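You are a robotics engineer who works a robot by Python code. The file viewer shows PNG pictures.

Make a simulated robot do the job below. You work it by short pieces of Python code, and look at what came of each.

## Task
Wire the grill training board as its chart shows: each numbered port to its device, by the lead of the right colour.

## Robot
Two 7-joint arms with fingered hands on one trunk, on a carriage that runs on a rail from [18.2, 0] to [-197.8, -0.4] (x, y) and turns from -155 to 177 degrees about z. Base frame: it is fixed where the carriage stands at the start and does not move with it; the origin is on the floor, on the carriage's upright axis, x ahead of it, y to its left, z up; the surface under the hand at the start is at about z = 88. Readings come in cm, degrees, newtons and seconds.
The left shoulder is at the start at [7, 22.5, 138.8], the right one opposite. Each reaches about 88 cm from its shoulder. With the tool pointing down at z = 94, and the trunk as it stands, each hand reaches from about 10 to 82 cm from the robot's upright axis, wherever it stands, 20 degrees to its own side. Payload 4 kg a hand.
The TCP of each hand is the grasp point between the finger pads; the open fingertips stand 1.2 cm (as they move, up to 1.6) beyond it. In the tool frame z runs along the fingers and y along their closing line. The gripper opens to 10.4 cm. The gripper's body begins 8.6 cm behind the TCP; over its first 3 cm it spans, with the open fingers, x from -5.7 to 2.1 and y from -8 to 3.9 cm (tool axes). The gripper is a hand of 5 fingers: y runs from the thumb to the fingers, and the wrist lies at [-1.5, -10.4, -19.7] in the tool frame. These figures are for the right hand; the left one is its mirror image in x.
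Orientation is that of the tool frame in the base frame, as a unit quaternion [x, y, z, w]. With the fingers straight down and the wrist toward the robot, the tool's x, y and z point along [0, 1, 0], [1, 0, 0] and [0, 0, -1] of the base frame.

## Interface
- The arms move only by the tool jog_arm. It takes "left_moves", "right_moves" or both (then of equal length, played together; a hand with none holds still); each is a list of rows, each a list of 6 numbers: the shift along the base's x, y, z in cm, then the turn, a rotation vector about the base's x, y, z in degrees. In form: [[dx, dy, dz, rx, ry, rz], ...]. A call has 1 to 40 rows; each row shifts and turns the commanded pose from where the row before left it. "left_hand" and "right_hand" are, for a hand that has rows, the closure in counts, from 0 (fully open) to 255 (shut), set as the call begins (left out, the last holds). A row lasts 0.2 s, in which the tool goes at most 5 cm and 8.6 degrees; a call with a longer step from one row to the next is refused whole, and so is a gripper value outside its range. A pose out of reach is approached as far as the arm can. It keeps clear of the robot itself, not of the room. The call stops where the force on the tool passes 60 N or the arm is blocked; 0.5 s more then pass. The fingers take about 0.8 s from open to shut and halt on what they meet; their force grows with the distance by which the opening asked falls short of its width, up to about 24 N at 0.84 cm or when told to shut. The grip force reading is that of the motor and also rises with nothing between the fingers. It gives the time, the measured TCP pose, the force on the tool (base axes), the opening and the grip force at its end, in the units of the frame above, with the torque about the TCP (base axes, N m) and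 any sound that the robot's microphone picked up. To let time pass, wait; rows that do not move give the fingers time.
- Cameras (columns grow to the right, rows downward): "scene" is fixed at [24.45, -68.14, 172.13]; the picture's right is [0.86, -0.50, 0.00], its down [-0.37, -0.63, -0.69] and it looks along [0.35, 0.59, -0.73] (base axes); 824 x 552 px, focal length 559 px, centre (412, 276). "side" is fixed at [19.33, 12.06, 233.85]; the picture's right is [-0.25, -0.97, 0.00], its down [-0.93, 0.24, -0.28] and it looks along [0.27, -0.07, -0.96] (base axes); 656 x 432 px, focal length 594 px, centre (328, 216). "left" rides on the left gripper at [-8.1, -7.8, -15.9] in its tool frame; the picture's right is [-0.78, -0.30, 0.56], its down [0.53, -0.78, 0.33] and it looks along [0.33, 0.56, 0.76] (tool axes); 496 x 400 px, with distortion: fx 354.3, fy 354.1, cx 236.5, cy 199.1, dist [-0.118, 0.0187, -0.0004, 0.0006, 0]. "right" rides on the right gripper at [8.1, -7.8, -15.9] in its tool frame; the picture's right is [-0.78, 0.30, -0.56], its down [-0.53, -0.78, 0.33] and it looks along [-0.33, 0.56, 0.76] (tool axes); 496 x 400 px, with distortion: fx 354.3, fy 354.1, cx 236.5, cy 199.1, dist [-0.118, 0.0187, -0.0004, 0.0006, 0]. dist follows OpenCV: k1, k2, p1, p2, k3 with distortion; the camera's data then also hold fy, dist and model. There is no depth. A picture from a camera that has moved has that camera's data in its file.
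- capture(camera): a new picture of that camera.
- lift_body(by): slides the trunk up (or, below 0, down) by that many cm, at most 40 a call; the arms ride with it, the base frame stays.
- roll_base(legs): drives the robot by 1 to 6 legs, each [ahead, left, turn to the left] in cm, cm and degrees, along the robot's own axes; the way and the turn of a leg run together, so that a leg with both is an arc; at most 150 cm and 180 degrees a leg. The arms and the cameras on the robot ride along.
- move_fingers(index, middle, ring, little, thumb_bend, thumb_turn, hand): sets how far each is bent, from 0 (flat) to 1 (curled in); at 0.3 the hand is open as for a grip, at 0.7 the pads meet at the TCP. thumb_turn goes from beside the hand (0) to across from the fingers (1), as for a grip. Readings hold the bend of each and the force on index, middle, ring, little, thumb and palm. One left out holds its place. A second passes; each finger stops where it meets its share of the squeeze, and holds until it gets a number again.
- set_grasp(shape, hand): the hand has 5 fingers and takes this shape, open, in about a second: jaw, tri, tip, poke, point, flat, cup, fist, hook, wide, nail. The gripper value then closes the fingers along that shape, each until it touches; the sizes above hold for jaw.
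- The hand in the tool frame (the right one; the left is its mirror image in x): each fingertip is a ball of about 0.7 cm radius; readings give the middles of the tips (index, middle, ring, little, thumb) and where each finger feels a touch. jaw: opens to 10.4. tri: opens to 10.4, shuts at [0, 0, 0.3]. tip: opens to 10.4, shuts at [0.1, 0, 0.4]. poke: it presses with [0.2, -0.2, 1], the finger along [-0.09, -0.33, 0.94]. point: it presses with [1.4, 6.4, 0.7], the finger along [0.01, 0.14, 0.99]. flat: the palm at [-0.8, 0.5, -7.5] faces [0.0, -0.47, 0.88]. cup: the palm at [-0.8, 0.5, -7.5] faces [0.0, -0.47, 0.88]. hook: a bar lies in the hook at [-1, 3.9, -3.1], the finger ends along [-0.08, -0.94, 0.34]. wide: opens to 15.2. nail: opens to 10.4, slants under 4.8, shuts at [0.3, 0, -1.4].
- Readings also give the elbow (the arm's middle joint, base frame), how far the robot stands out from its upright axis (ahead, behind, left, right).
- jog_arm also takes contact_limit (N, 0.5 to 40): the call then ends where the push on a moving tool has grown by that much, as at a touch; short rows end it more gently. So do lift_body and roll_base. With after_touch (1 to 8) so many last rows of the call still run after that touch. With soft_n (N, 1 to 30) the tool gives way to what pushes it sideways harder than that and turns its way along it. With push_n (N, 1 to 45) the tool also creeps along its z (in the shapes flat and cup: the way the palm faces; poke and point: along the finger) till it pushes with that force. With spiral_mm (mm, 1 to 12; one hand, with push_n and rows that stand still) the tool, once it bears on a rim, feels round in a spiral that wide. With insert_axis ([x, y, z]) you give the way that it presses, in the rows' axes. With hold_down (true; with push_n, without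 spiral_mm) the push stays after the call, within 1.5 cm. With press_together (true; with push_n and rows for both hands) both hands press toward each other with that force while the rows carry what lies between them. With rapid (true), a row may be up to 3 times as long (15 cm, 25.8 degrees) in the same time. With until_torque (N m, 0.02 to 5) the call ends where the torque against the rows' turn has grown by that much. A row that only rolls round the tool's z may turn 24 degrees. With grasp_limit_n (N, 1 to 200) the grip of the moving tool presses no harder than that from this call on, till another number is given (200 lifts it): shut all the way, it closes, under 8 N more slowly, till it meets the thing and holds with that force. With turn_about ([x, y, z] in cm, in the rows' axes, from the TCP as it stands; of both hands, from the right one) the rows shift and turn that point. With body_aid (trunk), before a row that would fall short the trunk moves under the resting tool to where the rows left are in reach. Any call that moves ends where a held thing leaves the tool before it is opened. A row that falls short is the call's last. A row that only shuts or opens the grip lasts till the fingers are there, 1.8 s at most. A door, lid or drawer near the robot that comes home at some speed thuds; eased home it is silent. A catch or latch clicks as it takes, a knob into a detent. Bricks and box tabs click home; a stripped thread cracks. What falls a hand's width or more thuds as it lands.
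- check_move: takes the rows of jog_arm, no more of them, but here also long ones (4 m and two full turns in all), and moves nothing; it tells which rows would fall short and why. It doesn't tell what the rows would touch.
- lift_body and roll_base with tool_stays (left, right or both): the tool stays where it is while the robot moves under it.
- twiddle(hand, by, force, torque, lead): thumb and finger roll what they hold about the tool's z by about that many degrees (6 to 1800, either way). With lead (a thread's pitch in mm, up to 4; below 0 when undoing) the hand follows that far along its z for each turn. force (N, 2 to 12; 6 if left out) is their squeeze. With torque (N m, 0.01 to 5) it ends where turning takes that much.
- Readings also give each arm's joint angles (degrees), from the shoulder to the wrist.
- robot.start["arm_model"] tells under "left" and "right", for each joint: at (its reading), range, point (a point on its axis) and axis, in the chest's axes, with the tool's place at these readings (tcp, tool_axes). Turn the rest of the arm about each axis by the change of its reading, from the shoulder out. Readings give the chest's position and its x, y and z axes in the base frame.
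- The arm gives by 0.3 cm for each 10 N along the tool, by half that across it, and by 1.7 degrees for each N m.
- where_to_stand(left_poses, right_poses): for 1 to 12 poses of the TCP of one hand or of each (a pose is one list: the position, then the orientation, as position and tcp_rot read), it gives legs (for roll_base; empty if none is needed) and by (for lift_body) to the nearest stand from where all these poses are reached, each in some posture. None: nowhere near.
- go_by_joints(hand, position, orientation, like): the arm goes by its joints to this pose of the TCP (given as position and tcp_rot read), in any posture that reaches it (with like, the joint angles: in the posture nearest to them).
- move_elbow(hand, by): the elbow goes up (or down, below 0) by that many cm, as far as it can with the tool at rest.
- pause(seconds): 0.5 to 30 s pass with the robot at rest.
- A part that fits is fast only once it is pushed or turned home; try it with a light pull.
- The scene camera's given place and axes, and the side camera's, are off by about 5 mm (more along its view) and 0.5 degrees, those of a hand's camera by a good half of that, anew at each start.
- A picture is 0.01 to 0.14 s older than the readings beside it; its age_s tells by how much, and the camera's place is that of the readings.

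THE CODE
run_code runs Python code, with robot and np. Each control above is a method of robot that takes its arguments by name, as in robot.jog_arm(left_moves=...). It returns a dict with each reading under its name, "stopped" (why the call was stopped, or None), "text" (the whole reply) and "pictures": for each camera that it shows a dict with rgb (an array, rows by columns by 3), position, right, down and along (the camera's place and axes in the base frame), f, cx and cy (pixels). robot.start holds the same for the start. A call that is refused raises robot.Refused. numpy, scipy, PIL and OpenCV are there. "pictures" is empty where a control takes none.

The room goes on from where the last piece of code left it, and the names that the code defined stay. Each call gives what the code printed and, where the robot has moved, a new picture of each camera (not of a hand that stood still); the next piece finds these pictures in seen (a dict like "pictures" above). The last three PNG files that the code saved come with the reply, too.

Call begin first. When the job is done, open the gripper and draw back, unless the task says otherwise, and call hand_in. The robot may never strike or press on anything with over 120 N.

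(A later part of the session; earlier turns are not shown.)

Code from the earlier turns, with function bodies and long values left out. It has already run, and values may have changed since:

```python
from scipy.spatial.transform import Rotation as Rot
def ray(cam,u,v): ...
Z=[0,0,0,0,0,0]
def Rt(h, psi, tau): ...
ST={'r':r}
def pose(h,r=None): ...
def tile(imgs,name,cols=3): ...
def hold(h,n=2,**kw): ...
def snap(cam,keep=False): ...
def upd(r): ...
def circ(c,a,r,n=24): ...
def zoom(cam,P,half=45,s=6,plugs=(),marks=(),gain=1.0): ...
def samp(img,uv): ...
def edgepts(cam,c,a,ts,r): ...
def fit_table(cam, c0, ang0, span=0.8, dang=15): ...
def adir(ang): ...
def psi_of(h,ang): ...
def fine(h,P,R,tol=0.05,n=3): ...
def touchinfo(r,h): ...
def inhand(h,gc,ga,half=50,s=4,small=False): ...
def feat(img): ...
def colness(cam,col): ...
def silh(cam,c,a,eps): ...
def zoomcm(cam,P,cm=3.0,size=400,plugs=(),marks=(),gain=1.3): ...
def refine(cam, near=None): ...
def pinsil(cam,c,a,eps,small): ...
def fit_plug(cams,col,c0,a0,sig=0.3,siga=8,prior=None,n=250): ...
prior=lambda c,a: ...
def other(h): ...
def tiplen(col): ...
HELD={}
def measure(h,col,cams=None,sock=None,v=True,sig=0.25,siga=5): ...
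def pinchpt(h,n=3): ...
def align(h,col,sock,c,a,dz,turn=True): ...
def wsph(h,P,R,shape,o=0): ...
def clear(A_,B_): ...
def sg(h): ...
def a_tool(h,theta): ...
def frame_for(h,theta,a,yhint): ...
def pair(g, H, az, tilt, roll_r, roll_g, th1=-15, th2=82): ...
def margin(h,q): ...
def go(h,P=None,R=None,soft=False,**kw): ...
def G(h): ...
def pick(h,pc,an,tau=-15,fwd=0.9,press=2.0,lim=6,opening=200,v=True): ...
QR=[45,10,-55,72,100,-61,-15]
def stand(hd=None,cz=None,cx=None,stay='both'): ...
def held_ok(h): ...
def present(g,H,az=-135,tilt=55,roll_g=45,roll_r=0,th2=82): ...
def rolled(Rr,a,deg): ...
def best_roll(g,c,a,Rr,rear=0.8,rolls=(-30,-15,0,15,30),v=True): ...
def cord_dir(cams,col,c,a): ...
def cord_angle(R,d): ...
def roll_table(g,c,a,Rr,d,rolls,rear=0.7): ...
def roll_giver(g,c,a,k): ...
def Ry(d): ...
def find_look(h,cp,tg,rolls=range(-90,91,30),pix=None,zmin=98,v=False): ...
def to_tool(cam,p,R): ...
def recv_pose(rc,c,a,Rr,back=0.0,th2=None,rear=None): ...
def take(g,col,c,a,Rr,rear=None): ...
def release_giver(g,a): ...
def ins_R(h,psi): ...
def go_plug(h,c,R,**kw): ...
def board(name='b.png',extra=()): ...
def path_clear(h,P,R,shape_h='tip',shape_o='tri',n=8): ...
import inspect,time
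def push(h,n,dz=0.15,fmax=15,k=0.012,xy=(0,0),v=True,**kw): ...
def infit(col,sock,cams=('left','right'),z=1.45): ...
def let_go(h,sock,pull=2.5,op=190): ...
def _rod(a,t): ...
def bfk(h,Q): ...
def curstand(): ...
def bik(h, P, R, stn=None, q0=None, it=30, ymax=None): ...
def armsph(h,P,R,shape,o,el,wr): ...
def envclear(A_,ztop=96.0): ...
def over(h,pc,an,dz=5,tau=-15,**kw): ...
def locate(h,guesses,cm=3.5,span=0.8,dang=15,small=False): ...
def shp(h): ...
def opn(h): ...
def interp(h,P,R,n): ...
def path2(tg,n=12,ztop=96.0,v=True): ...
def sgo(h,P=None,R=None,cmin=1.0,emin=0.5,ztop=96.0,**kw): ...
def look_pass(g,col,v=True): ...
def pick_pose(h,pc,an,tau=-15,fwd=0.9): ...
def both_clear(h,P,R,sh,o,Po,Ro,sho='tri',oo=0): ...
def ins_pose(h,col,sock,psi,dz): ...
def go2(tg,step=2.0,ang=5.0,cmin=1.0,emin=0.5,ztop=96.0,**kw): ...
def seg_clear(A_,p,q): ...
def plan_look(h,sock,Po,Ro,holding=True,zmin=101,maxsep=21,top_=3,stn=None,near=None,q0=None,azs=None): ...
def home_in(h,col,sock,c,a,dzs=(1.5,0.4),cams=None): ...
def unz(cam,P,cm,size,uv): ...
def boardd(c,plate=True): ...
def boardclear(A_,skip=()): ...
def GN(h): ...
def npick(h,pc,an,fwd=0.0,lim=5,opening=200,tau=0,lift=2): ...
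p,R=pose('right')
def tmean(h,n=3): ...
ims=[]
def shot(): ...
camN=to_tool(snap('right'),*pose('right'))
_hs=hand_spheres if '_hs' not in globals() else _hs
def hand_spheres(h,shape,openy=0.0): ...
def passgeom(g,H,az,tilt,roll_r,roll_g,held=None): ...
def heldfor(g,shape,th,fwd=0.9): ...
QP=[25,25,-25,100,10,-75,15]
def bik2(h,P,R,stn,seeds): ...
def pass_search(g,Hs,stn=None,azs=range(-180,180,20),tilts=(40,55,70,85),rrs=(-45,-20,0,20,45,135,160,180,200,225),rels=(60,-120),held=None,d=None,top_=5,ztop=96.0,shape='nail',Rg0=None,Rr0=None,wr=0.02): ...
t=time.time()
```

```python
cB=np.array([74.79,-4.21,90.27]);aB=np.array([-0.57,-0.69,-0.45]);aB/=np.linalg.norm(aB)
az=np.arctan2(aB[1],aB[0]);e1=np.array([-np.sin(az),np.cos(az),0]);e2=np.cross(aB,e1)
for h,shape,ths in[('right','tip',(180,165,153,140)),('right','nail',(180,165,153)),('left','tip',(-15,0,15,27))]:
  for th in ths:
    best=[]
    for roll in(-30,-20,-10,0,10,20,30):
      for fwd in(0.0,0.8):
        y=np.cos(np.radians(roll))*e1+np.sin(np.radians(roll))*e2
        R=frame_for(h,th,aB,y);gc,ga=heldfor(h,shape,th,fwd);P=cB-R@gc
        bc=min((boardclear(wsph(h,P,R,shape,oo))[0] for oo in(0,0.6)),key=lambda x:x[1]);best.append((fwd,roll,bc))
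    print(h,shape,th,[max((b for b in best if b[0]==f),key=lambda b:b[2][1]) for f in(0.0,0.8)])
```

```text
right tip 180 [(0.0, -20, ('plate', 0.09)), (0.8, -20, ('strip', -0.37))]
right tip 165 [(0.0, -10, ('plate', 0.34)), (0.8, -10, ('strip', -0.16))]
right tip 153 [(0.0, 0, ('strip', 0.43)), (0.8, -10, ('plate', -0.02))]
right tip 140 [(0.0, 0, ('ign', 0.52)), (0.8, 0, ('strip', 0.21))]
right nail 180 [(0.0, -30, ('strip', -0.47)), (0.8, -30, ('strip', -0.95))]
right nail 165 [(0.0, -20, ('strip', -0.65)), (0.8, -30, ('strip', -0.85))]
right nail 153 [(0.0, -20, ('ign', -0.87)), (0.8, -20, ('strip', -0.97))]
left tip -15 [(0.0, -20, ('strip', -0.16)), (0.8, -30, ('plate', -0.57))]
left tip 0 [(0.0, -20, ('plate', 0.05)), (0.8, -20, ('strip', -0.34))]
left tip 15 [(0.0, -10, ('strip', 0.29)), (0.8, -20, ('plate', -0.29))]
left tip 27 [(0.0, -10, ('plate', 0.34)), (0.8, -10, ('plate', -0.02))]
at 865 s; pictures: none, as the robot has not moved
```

```python
for th in(145,153,160,170,180,190):
  for fwd in(0.6,0.9):
    row=[]
    for rel in(60,70,80,90,100,-150,-135,-120):
        a,Pg,Rg,Pr,Rr=passgeom('right',[70,-27,100],-135,45,20,20-rel,heldfor('right','tip',th,fwd))
        row.append('%d:%.2f'%(rel,min(clear(wsph('right',Pg,Rg,'tip'),wsph('left',Pr,Rr,'tri',o)) for o in(-0.1,0.4,0.9))))
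    print(th,fwd,' '.join(row))
pass_search('right',[(72,-2,104),(70,3,104)],held=heldfor('right','tip',160),rels=(75,),shape='tip',top_=5,d=[0.6,0.1,-0.6]);
```

```text
145 0.6 60:-0.73 70:-0.66 80:-0.90 90:-0.90 100:-0.84 -150:-0.83 -135:-0.94 -120:-0.94
145 0.9 60:-0.52 70:-0.50 80:-0.72 90:-0.77 100:-0.72 -150:-0.71 -135:-0.75 -120:-0.76
153 0.6 60:-0.57 70:-0.31 80:-0.21 90:-0.28 100:-0.42 -150:-0.57 -135:-0.74 -120:-0.83
153 0.9 60:-0.43 70:-0.12 80:-0.01 90:-0.07 100:-0.30 -150:-0.57 -135:-0.54 -120:-0.61
160 0.6 60:-0.44 70:-0.16 80:-0.13 90:-0.27 100:-0.41 -150:-0.61 -135:-0.61 -120:-0.69
160 0.9 60:-0.30 70:-0.02 80:0.06 90:-0.07 100:-0.23 -150:-0.56 -135:-0.35 -120:-0.45
170 0.6 60:-0.35 70:-0.06 80:-0.11 90:-0.26 100:-0.40 -150:-0.60 -135:-0.42 -120:-0.45
170 0.9 60:-0.18 70:0.11 80:0.07 90:-0.06 100:-0.17 -150:-0.47 -135:-0.13 -120:-0.20
180 0.6 60:-0.21 70:-0.00 80:-0.10 90:-0.25 100:-0.39 -150:-0.53 -135:-0.23 -120:-0.27
180 0.9 60:-0.01 70:0.21 80:0.08 90:-0.04 100:-0.16 -150:-0.33 -135:0.06 -120:-0.02
190 0.6 60:-0.07 70:0.05 80:-0.09 90:-0.23 100:-0.37 -150:-0.42 -135:-0.06 -120:-0.13
190 0.9 60:0.17 70:0.22 80:0.09 90:-0.03 100:-0.15 -150:-0.19 -135:0.17 -120:0.08
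3.9 (array([ 72.,  -2., 104.]), -80, 70, 225, 150) marg 25 env 4.3 ley 36 cord -2 far 3.6 rot 35 159 [ 78.   2. -83.  68.  73. -82.  34.] [ 54.  41. -63.  75. 127. -83. 144.]
6.0 (array([ 72.,  -2., 104.]), -60, 55, 225, 150) marg 24 env 5.6 ley 38 cord -10 far 3.6 rot 53 175 [ 74.   2. -76.  58.  86. -80.   2.] [  94.   47. -123.   93.  -23.   47.  -28.]
8.3 (array([ 72.,  -2., 104.]), 0, 40, -45, -120) marg 21 env 5.8 ley 26 cord 2 far 3.6 rot 75 147 [ 35.  11. -37.  72. 107. -56. -41.] [  88.   25.  -98.   96.   86.  -94. -144.]
8.9 (array([ 70.,   3., 104.]), 0, 40, -45, -120) marg 21 env 5.4 ley 31 cord 2 far 3.6 rot 75 147 [ 33.  10. -42.  77. 103. -50. -37.] [  87.   34.  -97.  106.   85.  -94. -143.]
10.1 (array([ 72.,  -2., 104.]), 20, 55, -45, -120) marg 21 env 6.0 ley 23 cord 10 far 3.6 rot 94 166 [ 47.   2. -36.  46. 115. -81. -70.] [  89.   20. -103.   99.   79.  -94. -114.]
at 865 s; pictures: none, as the robot has not moved
```

```python
go('right',[58,-32,102],None)
upd(robot.set_grasp(shape='tip',hand='right'));hold('right',3,right_hand=205)
RB=frame_for('right',151,aB,e1);print(RB.round(2))
gcB,gaB=heldfor('right','tip',151,0.15);gcB[2]-=0.03;PB=cB-RB@gcB
for hd in(-12,-25,-35): print(hd,{k:v[0].round() for k,v in bik('right',PB,RB,(17.6,133,hd),QP).items()})
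lk=plan_look('left','p6',PB,RB,holding=False,zmin=104,top_=4,azs=range(-170,-59,15))
```

```text
right p [ 58.13 -32.26 101.8 ] z [-0.   -0.01 -1.  ] y [ 1.   -0.04  0.  ] F [1.1, 0.4, -0.5] w 2.31 gf 0.1 q [30.2, 61.3, -45.6, 129.8, 36.2, -71.7, 49.1] elb [23.7, -53.82, 118.62] stop: None
[[ 0.64  0.77 -0.03]
 [ 0.77 -0.64 -0.03]
 [-0.04  0.   -1.  ]]
-12 {'q': array([ 35., -14., -49.,  66., -19., -93.,  74.]), 'err': np.float64(0.0), 'marg': np.float64(9.0), 'el': array([ 41., -18., 107.]), 'wr': array([ 66.,   2., 110.]), 'sh': array([ 20., -23., 133.])}
-25 {'q': array([ 45., -22., -67.,  49.,  -4., -85.,  81.]), 'err': np.float64(4.0), 'marg': np.float64(1.0), 'el': array([ 41., -20., 112.]), 'wr': array([ 67.,  -1., 109.]), 'sh': array([ 14., -23., 133.])}
-35 {'q': array([ 43., -22., -70.,  42.,  -6., -82.,  77.]), 'err': np.float64(19.0), 'marg': np.float64(1.0), 'el': array([ 37., -23., 111.]), 'wr': array([ 65., -10., 104.]), 'sh': array([ 10., -22., 133.])}
at 870 s; pictures: scene, right, side
```

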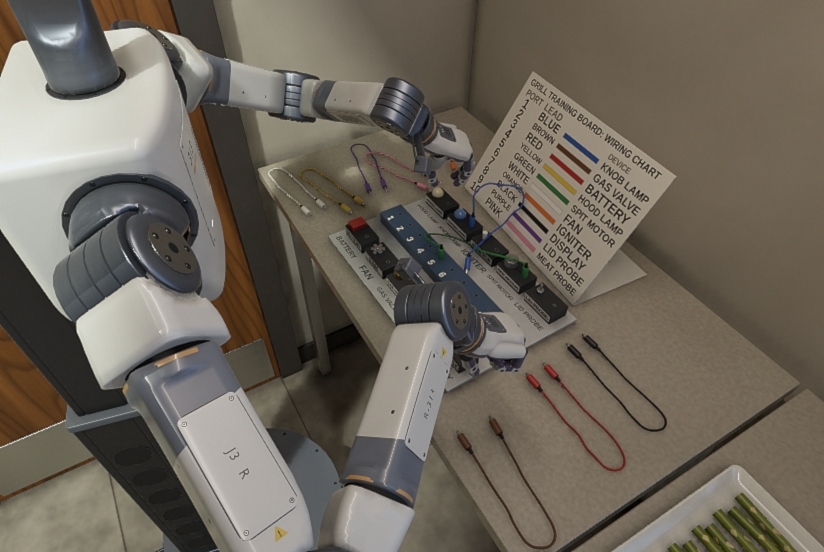

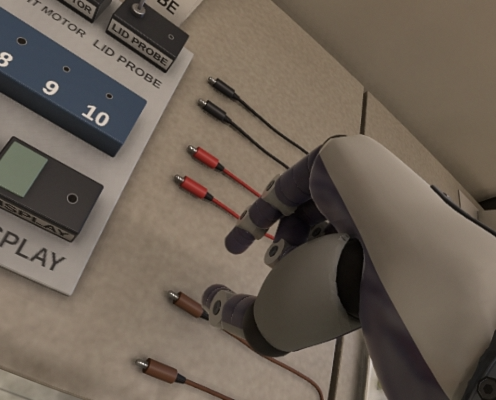

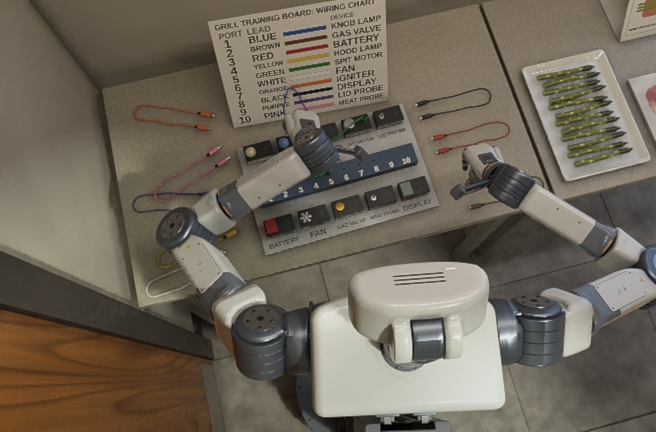

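```python
for hd in(0,5,10): 
    print(hd,{k:v[0].round() for k,v in bik('right',PB,RB,(17.6,133,hd),QP).items()})
    print('  L',{k:v[0].round() for k,v in bik('left',[70,27,104],Rt('left',-10,-10),(17.6,133,hd),None).items()})
path2({'left':([70,27,104],Rt('left',-10,-10))})
```

```text
0 {'q': array([ 26.,  -8., -34.,  80., -28., -96.,  68.]), 'err': np.float64(0.0), 'marg': np.float64(15.0), 'el': array([ 41., -17., 104.]), 'wr': array([ 66.,   2., 110.]), 'sh': array([ 25., -22., 133.])}
  L {'q': array([  23.,   30.,  -21.,  120.,   11., -102.,   31.]), 'err': np.float64(0.0), 'marg': np.float64(13.0), 'el': array([ 38.,  39., 107.]), 'wr': array([ 60.,  23., 124.]), 'sh': array([ 25.,  22., 133.])}
5 {'q': array([ 23.,  -6., -29.,  85., -30., -97.,  66.]), 'err': np.float64(0.0), 'marg': np.float64(17.0), 'el': array([ 41., -16., 103.]), 'wr': array([ 66.,   2., 110.]), 'sh': array([ 27., -22., 133.])}
  L {'q': array([  29.,   26.,  -27.,  116.,   10., -101.,   30.]), 'err': np.float64(0.0), 'marg': np.float64(14.0), 'el': array([ 38.,  39., 107.]), 'wr': array([ 60.,  23., 124.]), 'sh': array([ 23.,  23., 133.])}
10 {'q': array([ 19.,  -4., -23.,  90., -32., -98.,  64.]), 'err': np.float64(0.0), 'marg': np.float64(17.0), 'el': array([ 41., -16., 102.]), 'wr': array([ 66.,   2., 110.]), 'sh': array([ 28., -21., 133.])}
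  L {'q': array([  33.,   23.,  -33.,  111.,   10., -100.,   31.]), 'err': np.float64(0.0), 'marg': np.float64(15.0), 'el': array([ 37.,  39., 107.]), 'wr': array([ 60.,  23., 124.]), 'sh': array([ 21.,  23., 133.])}
path: hands 17.6 (end 36.2) | left marg 13 ely 50 env [14.8  7.4 18.  -4.2]
at 870 s; pictures: none, as the robot has not moved
```

```python
_bik=bik if '_bik' not in globals() else _bik
def bik(h,P,R,stn=None,q0=None,it=30,ymax=None):
    o=_bik(h,P,R,stn,q0,it,ymax)
    if h=='left' and it<20 and o['el'][:,1].max()>39: o=_bik(h,P,R,stn,o['q'],30,ymax)
    return o
def Rfw(d): return Rot.from_euler('y',-d,degrees=True).as_matrix()
sgo('left',[72,26,106],Rfw(25)@Rt('left',-10,-10))
stand(hd=3)
sgo('right',[66,-18,103],Rt('right',-20,0))
sgo('right',PB+[-1,-1.5,10],RB)
sgo('right',PB+[0,0,6],RB,ztop=93)
cr_=refine(snap('right'));cn_=snap('scene')
c,a,sc=fit_plug([cr_],'blue',cB,aB,sig=0.15,siga=4);print(c,a,sc,cr_['nref'])
tile([zoomcm(cr_,cB,5,450,[(cB,aB,False)]),zoomcm(cn_,cB,8,450,[(cB,aB,False)])],'m.png')
```

```text
path: hands 17.6 (end 34.2) | left marg 9 ely 40 env [11.9  8.4 18.   6.3]
left p [ 71.89  26.1  105.99] z [ 0.39  0.17 -0.91] y [0.89 0.17 0.42] F [0.2, 0.5, 0.2] w 2.67 gf 0.1 q [-7.1, 32.4, 1.2, 135.4, -7.6, -78.0, 39.2] elb [31.4, 38.84, 104.38] stop: None
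stand [17.56, -0.03, 3.5] [17.56, 0.15, 133.22] elbows [30.97, 36.38, 102.82] [29.03, -55.88, 134.48]
path: hands 17.1 (end 17.1) | right marg 5 ely -45 env [12.8  5.3 23.7 61.2]
right p [ 66.11 -18.03 102.92] z [-0.  0. -1.] y [ 0.94 -0.34 -0.  ] F [0.8, -0.4, -1.8] w 2.1 gf 0.1 q [35.2, 44.7, -48.9, 128.9, 21.0, -103.8, 77.2] elb [42.71, -43.69, 113.54] stop: None
path: hands 7.7 (end 7.7) | right marg 5 ely -31 env [11.5  3.5 16.1 47.6]
right p [ 73.5   -5.93 100.69] z [-0.02 -0.04 -1.  ] y [ 0.77 -0.64  0.01] F [0.9, -0.1, 0.1] w 2.1 gf 0.0 q [52.6, 17.2, -65.2, 96.7, 17.1, -115.3, 96.5] elb [52.94, -28.42, 113.81] stop: None
path: hands 6.3 (end 6.3) | right marg -0 ely -29 env [ 7.5  2.5 13.3 46.1]
right p [74.65 -4.4  96.42] z [-0.03 -0.03 -1.  ] y [ 0.77 -0.64 -0.  ] F [-0.1, 0.3, -0.2] w 2.1 gf 0.1 q [51.2, 14.6, -67.6, 89.4, 15.7, -108.8, 98.0] elb [52.62, -27.35, 112.74] stop: None
[74.79 -4.32 90.11] [-0.56 -0.7  -0.45] [[15.6, 6.3, 2.9]] 1
at 887 s; pictures: scene, right, left, side, m.png
```

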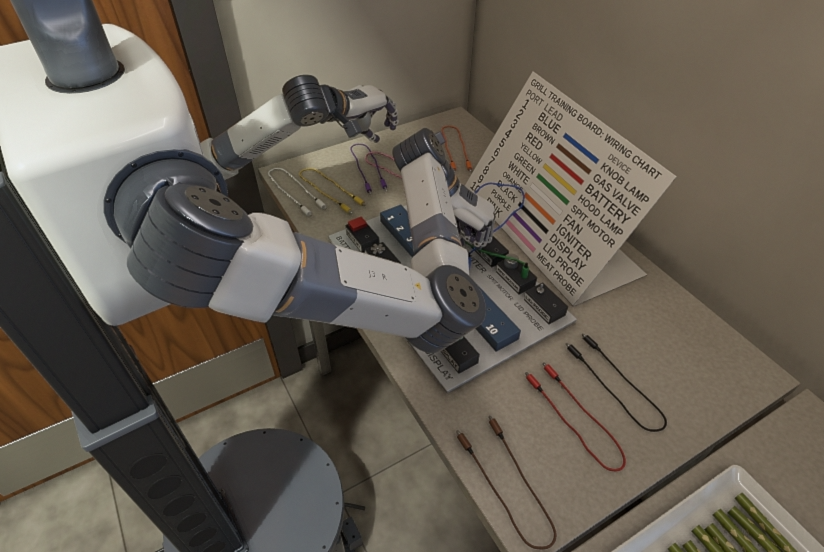

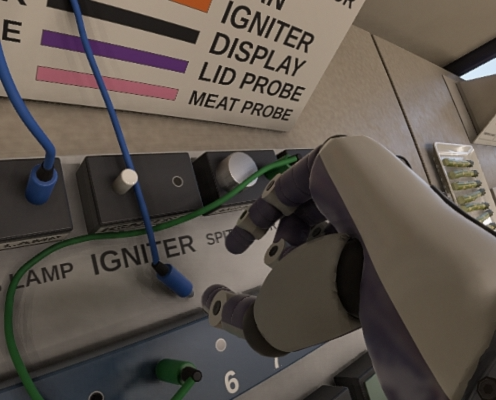

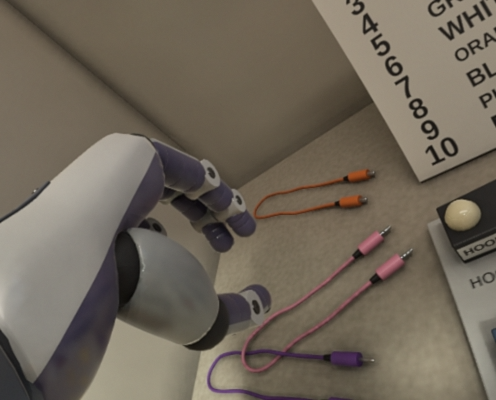

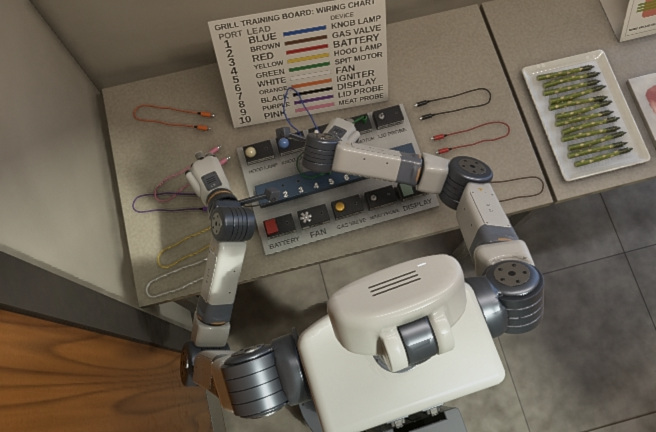

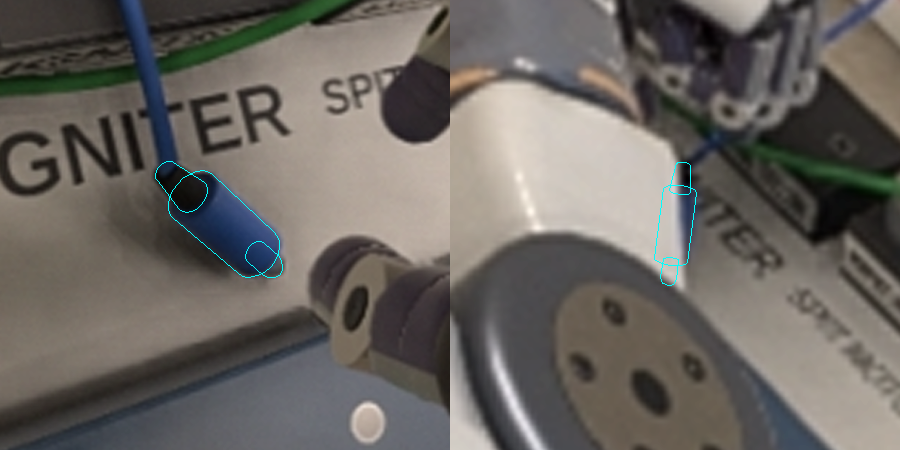

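```python
PB2=PB+[0,-0.05,-0.1];print([boardclear(wsph('right',PB2+[0,0,z],RB,'tip',0.7)) for z in(0,2)])
go('right',PB2+[0,0,2.5],RB,step=1,contact_limit=3);fine('right',PB2+[0,0,2],RB)
go('right',PB2,RB,step=0.5,contact_limit=3);fine('right',PB2,RB);r=hold('right',2);print(touchinfo(r,'right'))
ims=[zoomcm(snap('right'),cB,3,400,[(cB,aB,False)])]
r=hold('right',7,right_hand=255,grasp_limit_n=4);print(r['right_grip_width'],touchinfo(r,'right'),r['right_fingertips'])
p,R=pose('right');HELD['right']=(R.T@(cB-p),R.T@aB)
ims.append(zoomcm(snap('right'),cB,3,400,[(cB,aB,False)]));tile(ims,'m.png')
```

```text
[[('strip', 0.29), ('plate', 0.38)], [('strip', 0.61), ('p5_p', 1.02)]]
right p [74.78 -4.41 93.08] z [-0.02 -0.03 -1.  ] y [ 0.77 -0.64  0.  ] F [0.4, 0.1, -0.7] w 2.1 gf 0.0 q [48.6, 14.4, -69.0, 86.3, 13.1, -104.2, 98.7] elb [51.71, -27.29, 111.39] stop: None
  >> stopped in row 4 (right hand): the force on the tool changed by as much as was asked; the commanded pose now lies on the row's line, as far along as the tool got
STOPPED stopped in row 4 (right hand): the force on the tool changed by as much as was asked; the commanded pose now lies on the row's line, as far along as the tool got
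right p [74.75 -4.4  90.98] z [-0.03 -0.03 -1.  ] y [ 0.77 -0.63 -0.  ] F [0.2, 0.1, 0.7] w 1.91 gf 0.0 q [47.2, 13.6, -69.3, 83.7, 11.9, -101.9, 99.0] elb [51.13, -26.81, 111.02] stop: stopped in row 4 (right hand): the force on the tool changed by as much as was asked; the commanded pose now lies on the row's line, as far along as the tool got
Traceback (most recent call last):
  File "code136", line 4, in <module>
    go('right',PB2,RB,step=0.5,contact_limit=3);fine('right',PB2,RB);r=hold('right',2);print(touchinfo(r,'right'))
    ~~^^^^^^^^^^^^^^^^^^^^^^^^^^^^^^^^^^^^^^^^^
  File "code48", line 5, in go
    if r['stopped'] and not soft: raise RuntimeError('stopped: '+r['stopped'])
                                  ^^^^^^^^^^^^^^^^^^^^^^^^^^^^^^^^^^^^^^^^^^^^
RuntimeError: stopped: stopped in row 4 (right hand): the force on the tool changed by as much as was asked; the commanded pose now lies on the row's line, as far along as the tool got
at 892 s; pictures: scene, right, side
```

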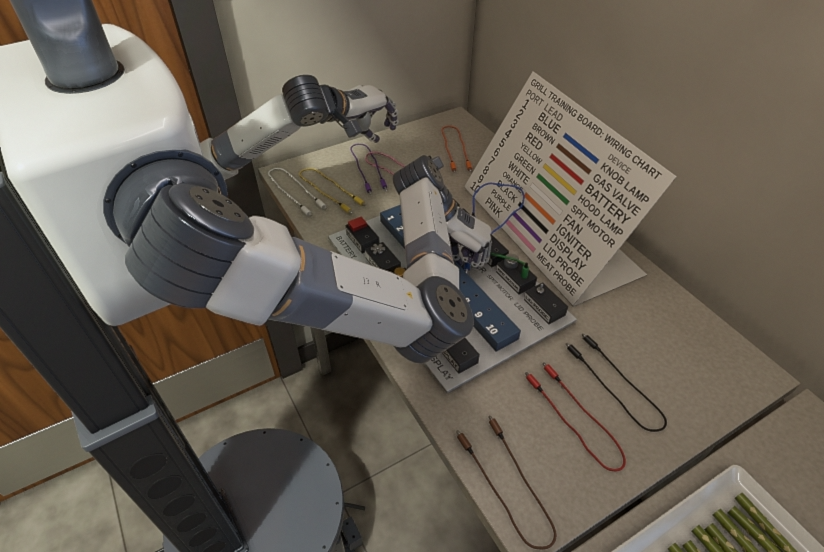

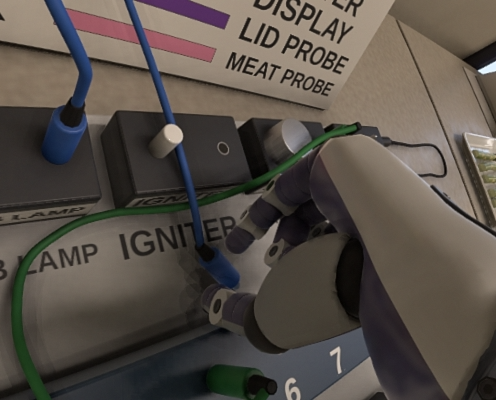

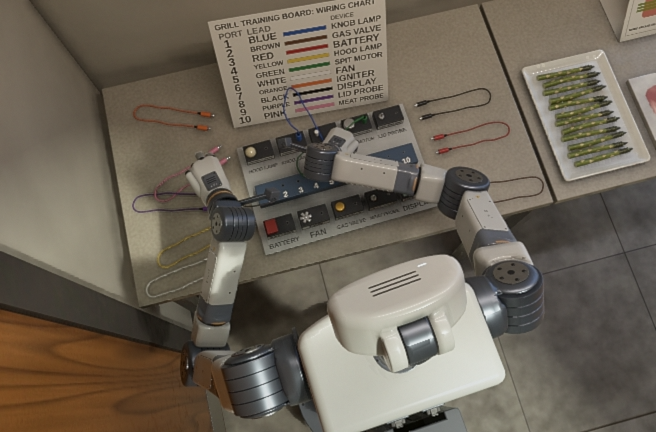

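```python
print(touchinfo(ST['r'],'right'),ST['r']['right_fingertips'],PB2)
r=hold('right',3);print(touchinfo(r,'right'))
p,R=pose('right');t=r.get('right_touch')
if t: print([p+R@np.array(x) for x in t if x is not None])
tile([zoomcm(snap('right'),cB,4,500,[(cB,aB,False)])],'m.png')
```

```text
{'right_finger forces': [0.1, 0.1, 0.0, 0.0, 1.1, 0.0], 'right_touch': [None, None, None, None, [-0.36, -3.13, -0.99]]} [[-0.13, 1.73, 0.45], [-0.96, -0.35, -4.71], [-2.52, -0.66, -5.53], [-3.63, -0.85, -6.19], [0.01, -1.86, 0.28]] [74.69 -4.46 90.48]
{'right_mean force': [0.99, 0.25, 0.64], 'right_finger forces': [0.0, 0.1, 0.0, 0.0, 1.8, 0.1], 'right_touch': [None, None, None, None, [-0.23, -3.23, -0.98]]}
[array([72.16, -2.55, 91.96])]
at 893 s; pictures: scene, side, m.png
```

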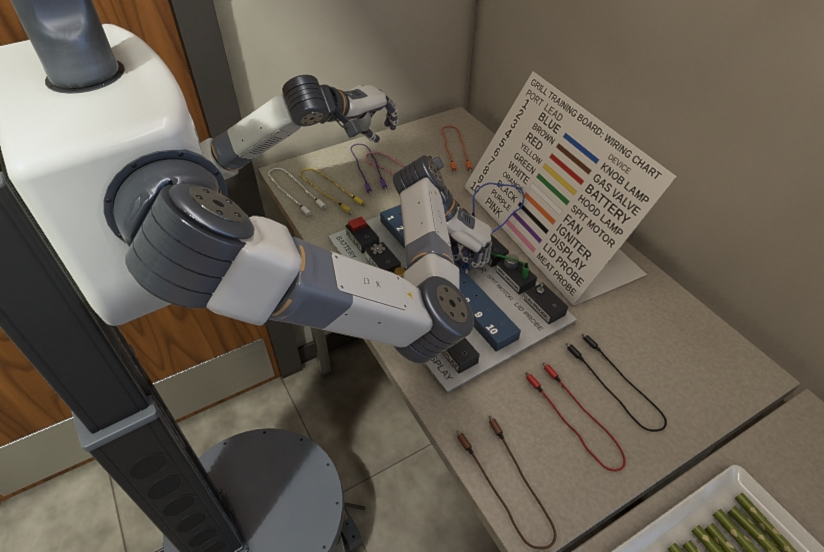

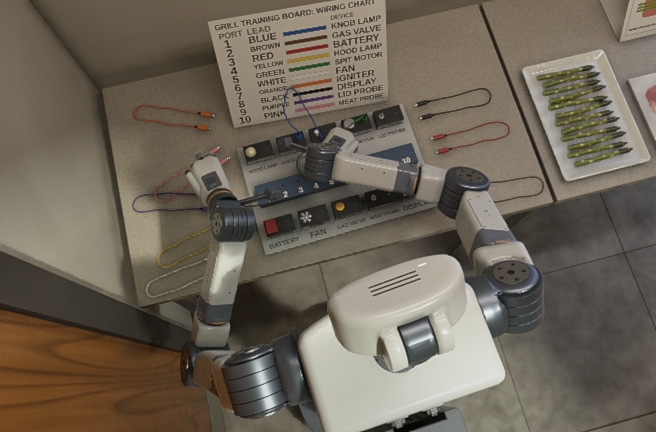

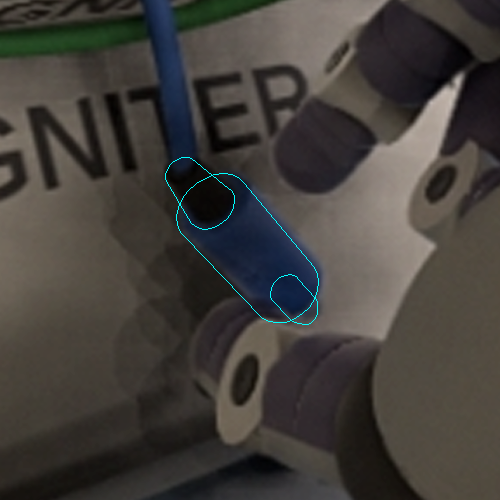

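```python
PB3=PB2-aB*0.65+RB[:,1]*0.15
r=upd(robot.jog_arm(right_moves=[[*map(float,(PB3-pose('right')[0])*[1,1,0]/2),0,0,0]]*2+[Z],right_hand=214));print(touchinfo(r,'right'))
go('right',PB3,RB,step=0.2,contact_limit=3,soft=True);r=hold('right',2);print(pose('right')[0]-PB3,touchinfo(r,'right'))
ims=[zoomcm(snap('right'),cB,3,400,[(cB,aB,False)])]
r=hold('right',7,right_hand=255,grasp_limit_n=4);print(r['right_grip_width'],touchinfo(r,'right'),r['right_fingertips'])
p,R=pose('right');HELD['right']=(R.T@(cB-p),R.T@aB)
ims.append(zoomcm(snap('right'),cB,3,400,[(cB,aB,False)]));tile(ims,'m.png')
```

```text
{'right_finger forces': [1.1, 0.1, 0.0, 0.0, 1.1, 0.1], 'right_touch': [[0.02, 0.5, 0.46], None, None, None, [0.25, -0.55, 0.51]]}
  >> stopped in row 2 (right hand): the held thing left the tool; the commanded pose is now the measured one
STOPPED stopped in row 2 (right hand): the held thing left the tool; the commanded pose is now the measured one
right p [75.16 -4.27 90.81] z [-0.02 -0.03 -1.  ] y [ 0.77 -0.64  0.  ] F [-0.4, -0.2, -0.6] w 1.92 gf 0.0 q [47.3, 12.9, -69.1, 82.3, 11.7, -101.6, 99.0] elb [51.39, -26.32, 111.19] stop: stopped in row 2 (right hand): the held thing left the tool; the commanded pose is now the measured one
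[-0.01 -0.16  0.04] {'right_mean force': [0.13, -0.32, 0.52], 'right_finger forces': [0.0, 0.1, 0.1, 0.0, 0.0, 0.0]}
0.83 {'right_mean force': [0.02, 0.27, 0.46], 'right_finger forces': [3.1, 0.0, 0.0, 0.0, 2.9, 0.1], 'right_touch': [[0.14, 0.61, 0.49], None, None, None, [0.16, -0.58, 0.52]]} [[0.05, 1.14, 0.39], [-0.74, -0.29, -5.38], [-2.54, -0.63, -6.2], [-3.65, -0.66, -6.8], [0.0, -1.07, 0.24]]
at 898 s; pictures: scene, right, side, m.png
```

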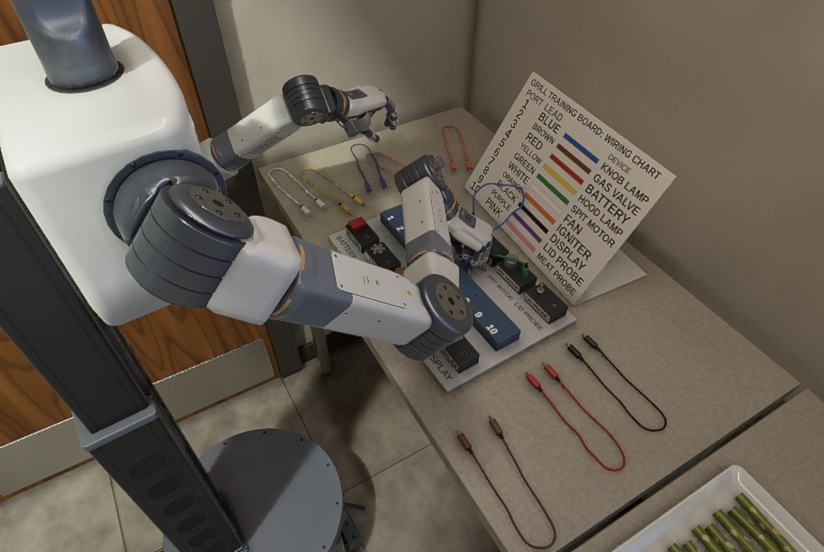

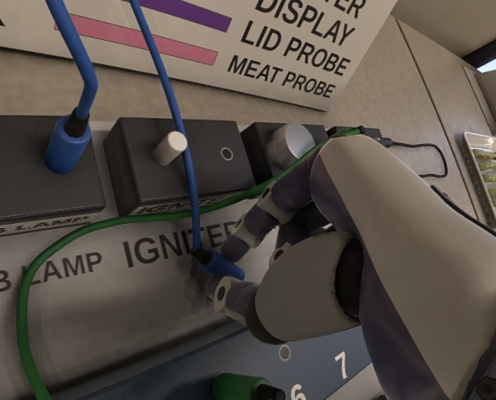

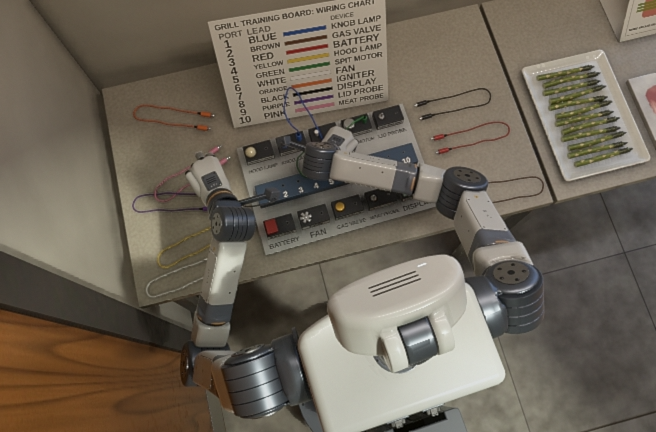

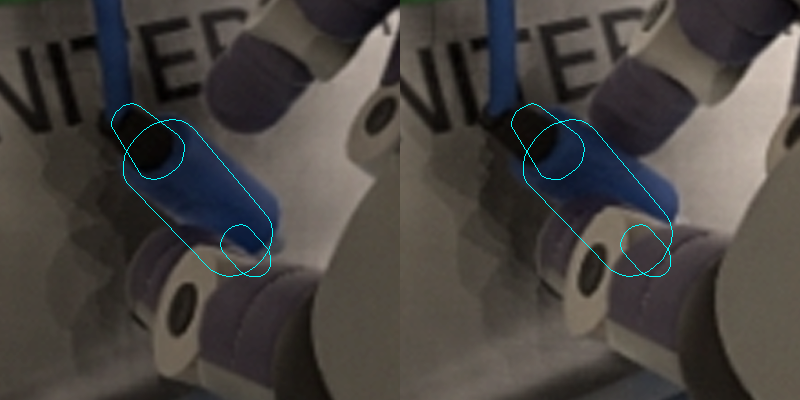

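```python
upd(robot.jog_arm(right_moves=[[0,0,0.7,0,0,0]]*6+[Z]));held_ok('right')
go('right',[69.4,-7.6,94.9],None,step=1.2,v=False);held_ok('right')
go('right',[69.4,-7.6,93.5],None,step=0.4,v=False)
for k in range(7):
    r=upd(robot.jog_arm(right_moves=[[0,0,-0.12,0,0,0],Z,Z]))
    if r['right_mean force'][2]>1.3: break
print(pose('right')[0],touchinfo(r,'right'))
ims=[zoomcm(snap('right'),pose('right')[0],4,400)]
r=hold('right',5,right_hand=205);print(touchinfo(r,'right'))
r=hold('right',5);print(touchinfo(r,'right'))
ims.append(zoomcm(snap('right'),pose('right')[0],4,400));tile(ims,'m.png')
```

```text
right gf 4.2 touch [[0.02, 0.61, 0.58], None, None, None, [0.08, -0.61, 0.51]]
right gf 4.4 touch [[0.12, 0.58, 0.57], None, None, None, [0.13, -0.6, 0.43]]
[69.3  -7.37 93.47] {'right_mean force': [0.62, 0.11, 1.54], 'right_finger forces': [3.3, 0.0, 0.0, 0.0, 2.9, 0.0], 'right_touch': [[0.12, 0.55, 0.52], None, None, None, [0.18, -0.58, 0.43]]}
{'right_mean force': [0.21, 0.16, 0.3], 'right_finger forces': [0.1, 0.1, 0.0, 0.1, 0.0, 0.0]}
{'right_mean force': [0.17, -0.32, -0.03], 'right_finger forces': [0.0, 0.1, 0.1, 0.0, 0.1, 0.1]}
at 907 s; pictures: scene, right, side, m.png
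```

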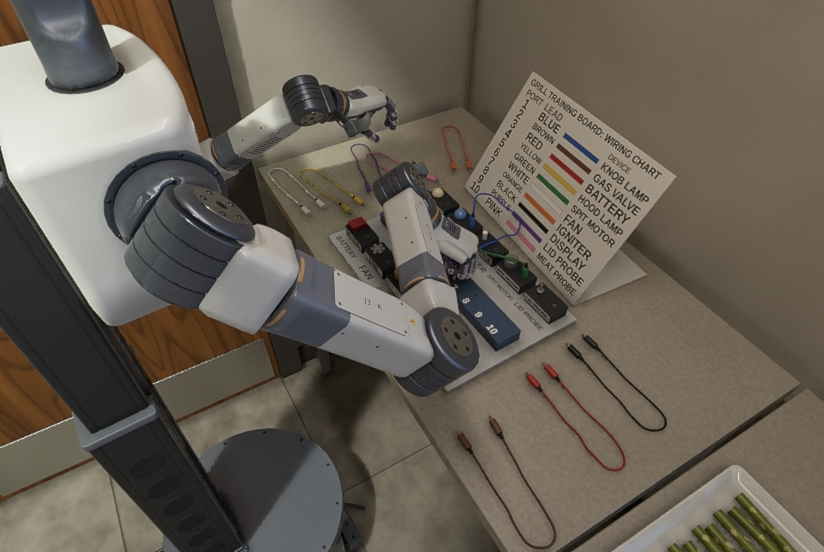

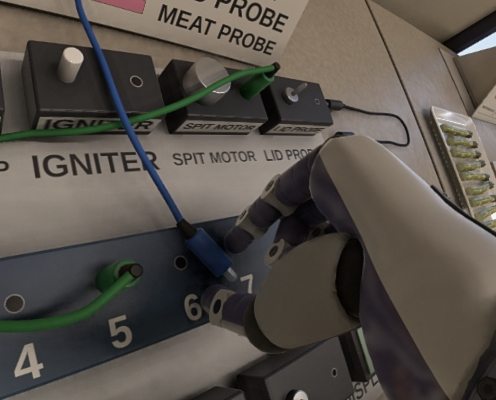

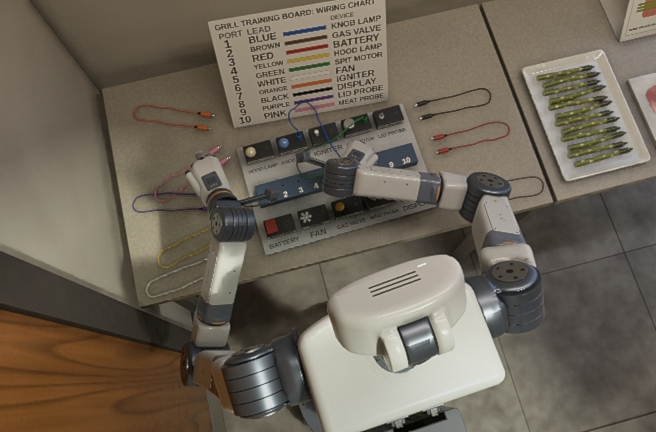

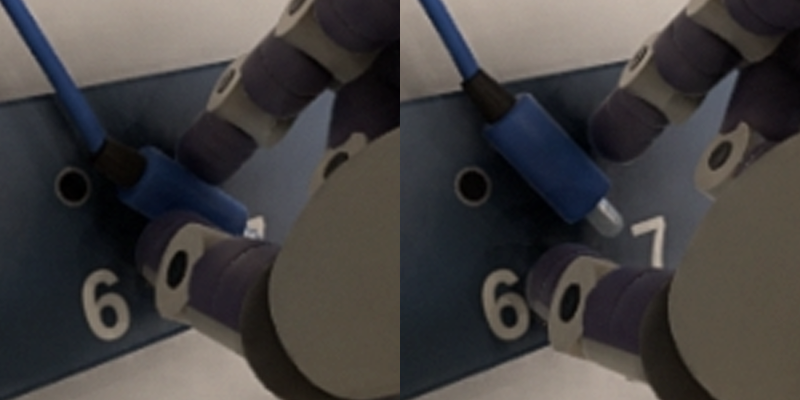

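```python
cr_=refine(snap('right'));p,R=pose('right')
c,an,sc=fit_table(cr_,np.array([70.2,-7.2,92.6]),-140,0.8,20);print(c,an,sc)
ix=p+R@np.array(ST['r']['right_fingertips'][0]);print('index',ix,'dist to axis',np.linalg.norm(np.cross(ix-c,adir(an))))
r=hold('right',4,right_hand=190);r=hold('right',5)
cr2=refine(snap('right'));c2,an2,sc=fit_table(cr2,c,an,0.8,20);print(c2,an2,sc)
tile([zoomcm(cr_,c,4,400,[(c,adir(an),False)]),zoomcm(cr2,c,4,400,[(c2,adir(an2),False)])],'m.png')
```

```text
[70.38 -6.93 92.6 ] -147.83802501545233 309.25604248046875
index [70.66 -8.4  93.  ] dist to axis 1.4520487459092601
[70.37 -6.93 92.6 ] -148.1002710814176 308.2528076171875
at 910 s; pictures: scene, right, side, m.png
```

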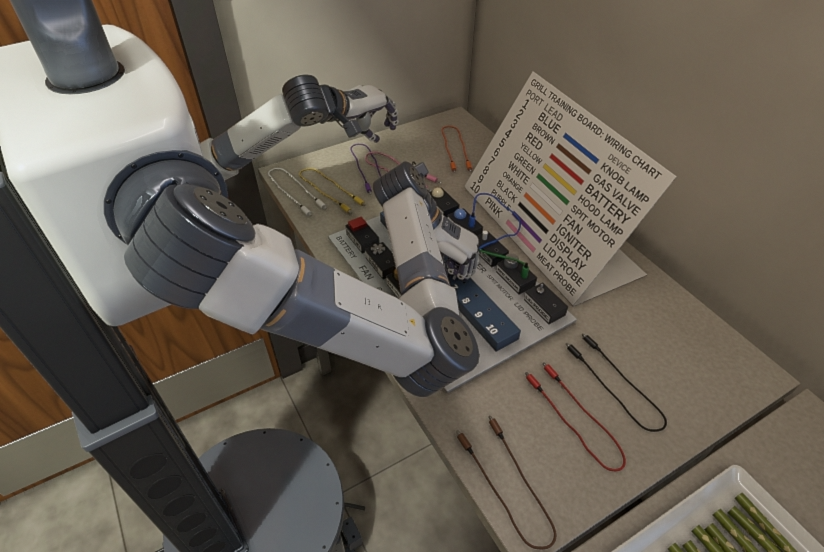

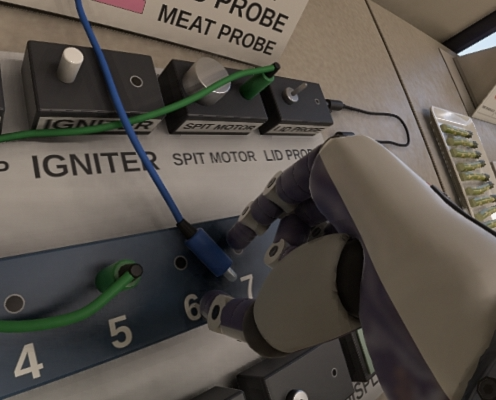

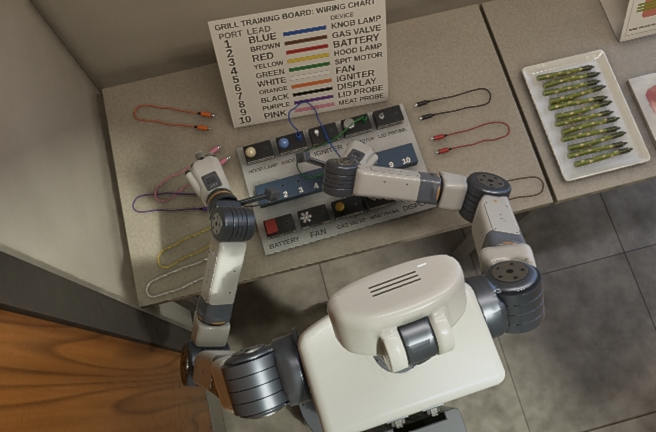

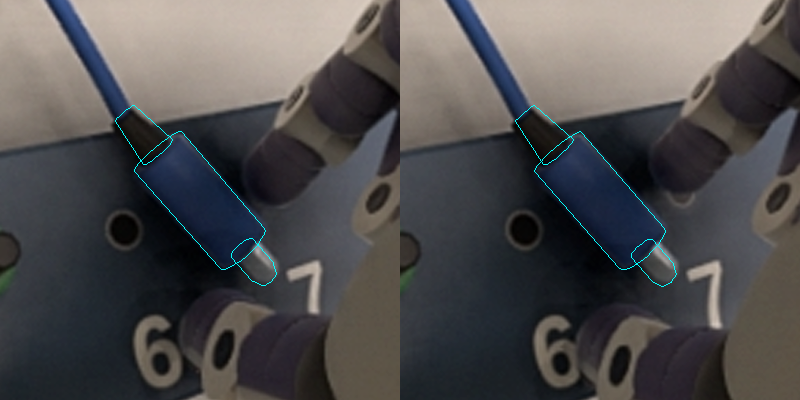

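```python
cB,anB=c2,an2
go('right',pose('right')[0]+[0,0,4],None,step=1)
def nail_pose(h,pc,an,fwd=0.85):
    R=Rt(h,psi_of(h,an+180),0);return np.array(pc)+adir(an)*fwd-R@GN(h),R
Pn,Rn_=nail_pose('right',cB,anB);print(Pn,[boardclear(wsph('right',Pn,Rn_,'nail',o),skip=['strip']) for o in(0,1.0)])
for hd in(3,12,20):
    for cz in(133,138,143):
        o=bik('right',[Pn,Pn+[0,0,6]],Rn_,(17.6,cz,hd));ol=bik('left',*pose('left'),(17.6,cz,hd));print(hd,cz,o['q'][1].round(),o['marg'].round(),o['err'].round(1),'L',ol['marg'].round(),ol['el'].round())
```

```text
right p [69.41 -7.5  97.25] z [-0.02 -0.03 -1.  ] y [ 0.77 -0.64  0.  ] F [-0.2, -0.2, 0.2] w 2.37 gf 0.1 q [48.4, 22.0, -69.1, 104.6, 17.1, -115.3, 102.6] elb [51.21, -31.28, 112.08] stop: None
[69.45 -7.56 91.3 ] [[('p5_p', 1.52), ('plate', 2.96)], [('p5_p', 1.43), ('plate', 2.96)]]
3 133 [  68.   21.  -91.   99.   43. -113.  136.] [1. 2.] [0. 0.] L [19.] [[ 31.  36. 102.]]
3 138 [  52.   19.  -79.   94.   25. -114.  126.] [7. 1.] [0. 0.] L [23.] [[ 28.  36. 107.]]
3 143 [  43.   16.  -73.   87.   14. -110.  121.] [14.  5.] [0. 0.] L [29.] [[ 26.  35. 111.]]
12 133 [  68.   32.  -92.  107.   47. -113.  143.] [1. 2.] [0.2 0. ] L [26.] [[ 30.  35. 103.]]
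12 138 [  52.   31.  -80.  102.   31. -114.  134.] [4. 1.] [0.  0.2] L [30.] [[ 28.  34. 107.]]
12 143 [  40.   27.  -70.   95.   17. -112.  126.] [11.  3.] [0. 0.] L [36.] [[ 26.  34. 111.]]
20 133 [  66.   43.  -90.  113.   48. -114.  147.] [1. 1.] [0.3 0. ] L [32.] [[ 29.  34. 103.]]
20 138 [  50.   41.  -78.  108.   34. -114.  140.] [4. 1.] [0.  0.3] L [34.] [[ 27.  33. 107.]]
20 143 [  36.   36.  -66.  102.   20. -112.  132.] [10.  3.] [0. 0.] L [34.] [[ 25.  33. 111.]]
at 911 s; pictures: scene, right, side
```

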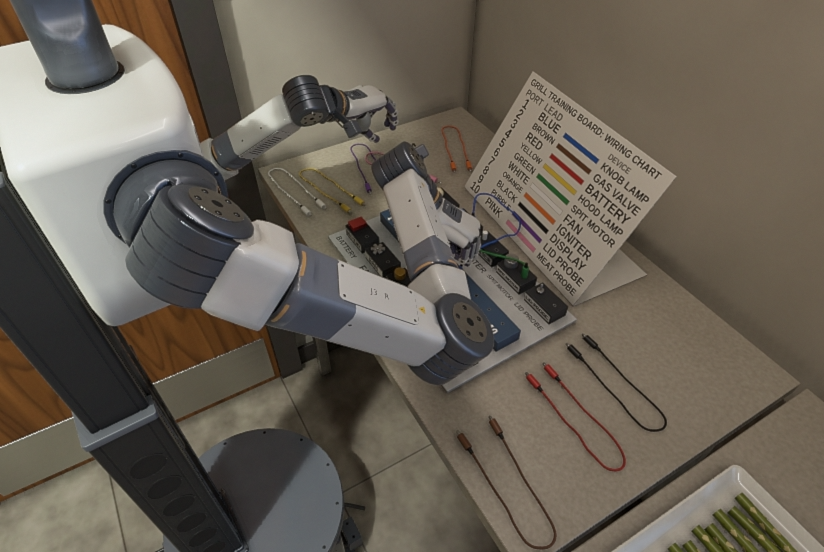

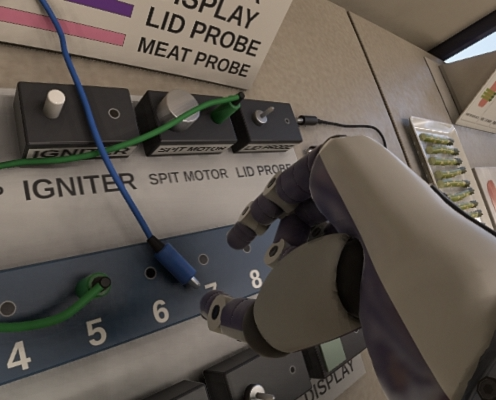

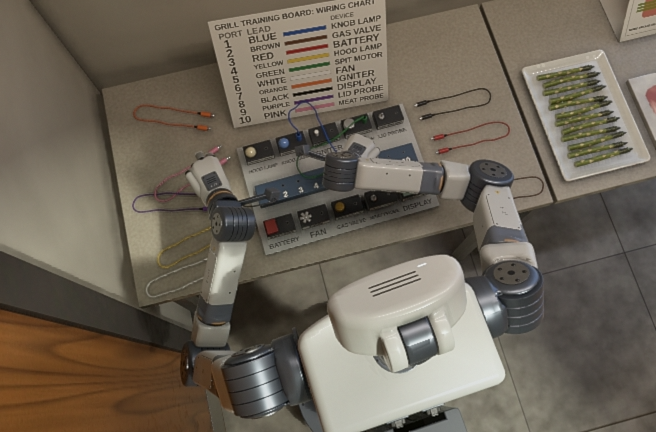

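```python
stand(cz=143)
go('right',pose('right')[0]+[0,0,1.5],None)
upd(robot.set_grasp(shape='nail',hand='right'));hold('right',4,right_hand=197)
go('right',Pn+[0,0,4],Rn_)
def npick(h,pc,an,fwd=0.85,lim=8,opening=198,lift=2):
    P,R=nail_pose(h,pc,an,fwd);a=adir(an)
    go(h,P+[0,0,2.5],R,step=2,v=False,**{h+'_hand':opening});fine(h,P+[0,0,1.3],R)
    r=upd(robot.jog_arm(**{h+'_moves':[[0,0,-0.3,0,0,0]]*3+[Z,Z]}));print('low',pose(h)[0]-P,touchinfo(r,h))
    if r[h+'_mean force'][2]>1.5: raise RuntimeError('something under the fingers')
    r=upd(robot.jog_arm(**{h+'_moves':[Z]*6},push_n=3));dp=pose(h)[0]-P;print('down',dp,touchinfo(r,h))
    if dp[2]>0.22: raise RuntimeError('stands too high')
    r=upd(robot.jog_arm(**{h+'_moves':[Z]*6,h+'_hand':255},grasp_limit_n=5,push_n=3));print('shut',pose(h)[0]-P,r[h+'_grip_width'],r[h+'_grip_force'],touchinfo(r,h))
    p,Rn=pose(h);gc=Rn.T@(pc-p);gc[1]=-0.18;gc[2]=-1.33;HELD[h]=(gc,a_tool(h,180))
    r=upd(robot.jog_arm(**{h+'_moves':[[0,0,0.8,0,0,0]]*lift+[Z]*2}))
    r=hold(h,4,**{h+'_hand':255},grasp_limit_n=lim)
    print('lifted',r[h+'_grip_width'],r[h+'_grip_force'],touchinfo(r,h),HELD[h])
    p,R=pose(h);return zoomcm(snap(h),p+R@HELD[h][0],3,400,[(p+R@HELD[h][0],R@HELD[h][1],False)])
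cr2=refine(snap('right'));c2,an2,sc=fit_table(cr2,cB,anB,0.6,12);print(c2,an2,sc)
ims=[zoomcm(cr2,c2,4,400,[(c2,adir(an2),False)])]
if np.linalg.norm(c2-cB)<0.4: ims.append(npick('right',(c2+cB)/2,(an2+anB)/2))
tile(ims,'m.png')
```

```text
stand [17.56, -0.03, 3.5] [17.55, 0.08, 142.85] elbows [26.32, 35.24, 111.36] [48.56, -30.91, 119.08]
right p [69.25 -7.38 98.9 ] z [-0.02 -0.03 -1.  ] y [ 0.77 -0.64  0.  ] F [1.0, -0.6, 0.2] w 2.37 gf 0.1 q [43.1, 21.3, -73.4, 96.0, 12.2, -104.8, 105.5] elb [49.19, -31.47, 119.67] stop: None
right p [69.41 -7.65 95.33] z [-0. -0. -1.] y [ 0.53 -0.85 -0.  ] F [-0.5, 0.1, 0.6] w 2.42 gf 0.1 q [39.2, 15.5, -69.6, 85.3, 9.7, -107.2, 118.4] elb [47.96, -27.87, 117.52] stop: None
[70.38 -6.91 92.6 ] -146.43444179578253 292.5759582519531
low [0.03 0.13 0.17] {'right_mean force': [0.04, 0.19, -0.65], 'right_finger forces': [0.1, 0.0, 0.1, 0.0, 0.0, 0.0]}
down [ 0.06  0.16 -0.11] {'right_mean force': [0.22, -0.11, 1.72], 'right_finger forces': [3.4, 0.0, 0.0, 0.1, 1.3, 0.0], 'right_touch': [[0.61, 1.48, -0.74], None, None, None, [0.19, -1.99, -0.62]]}
shut [ 0.05  0.18 -0.16] 0.97 5.5 {'right_mean force': [0.5, -0.48, 2.39], 'right_finger forces': [5.9, 0.0, 0.1, 0.0, 4.3, 0.0], 'right_touch': [[0.5, 0.83, -1.16], None, None, None, [0.3, -0.65, -1.43]]}
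lifted 0.59 7.7 {'right_mean force': [0.33, 0.04, 0.11], 'right_finger forces': [7.0, 0.1, 0.1, 0.0, 6.8, 0.0], 'right_touch': [[0.44, 0.39, -1.29], None, None, None, [0.24, -0.77, -1.32]]} (array([ 0.98, -0.18, -1.33]), array([-1.,  0.,  0.]))
at 927 s; pictures: scene, right, side, m.png
```

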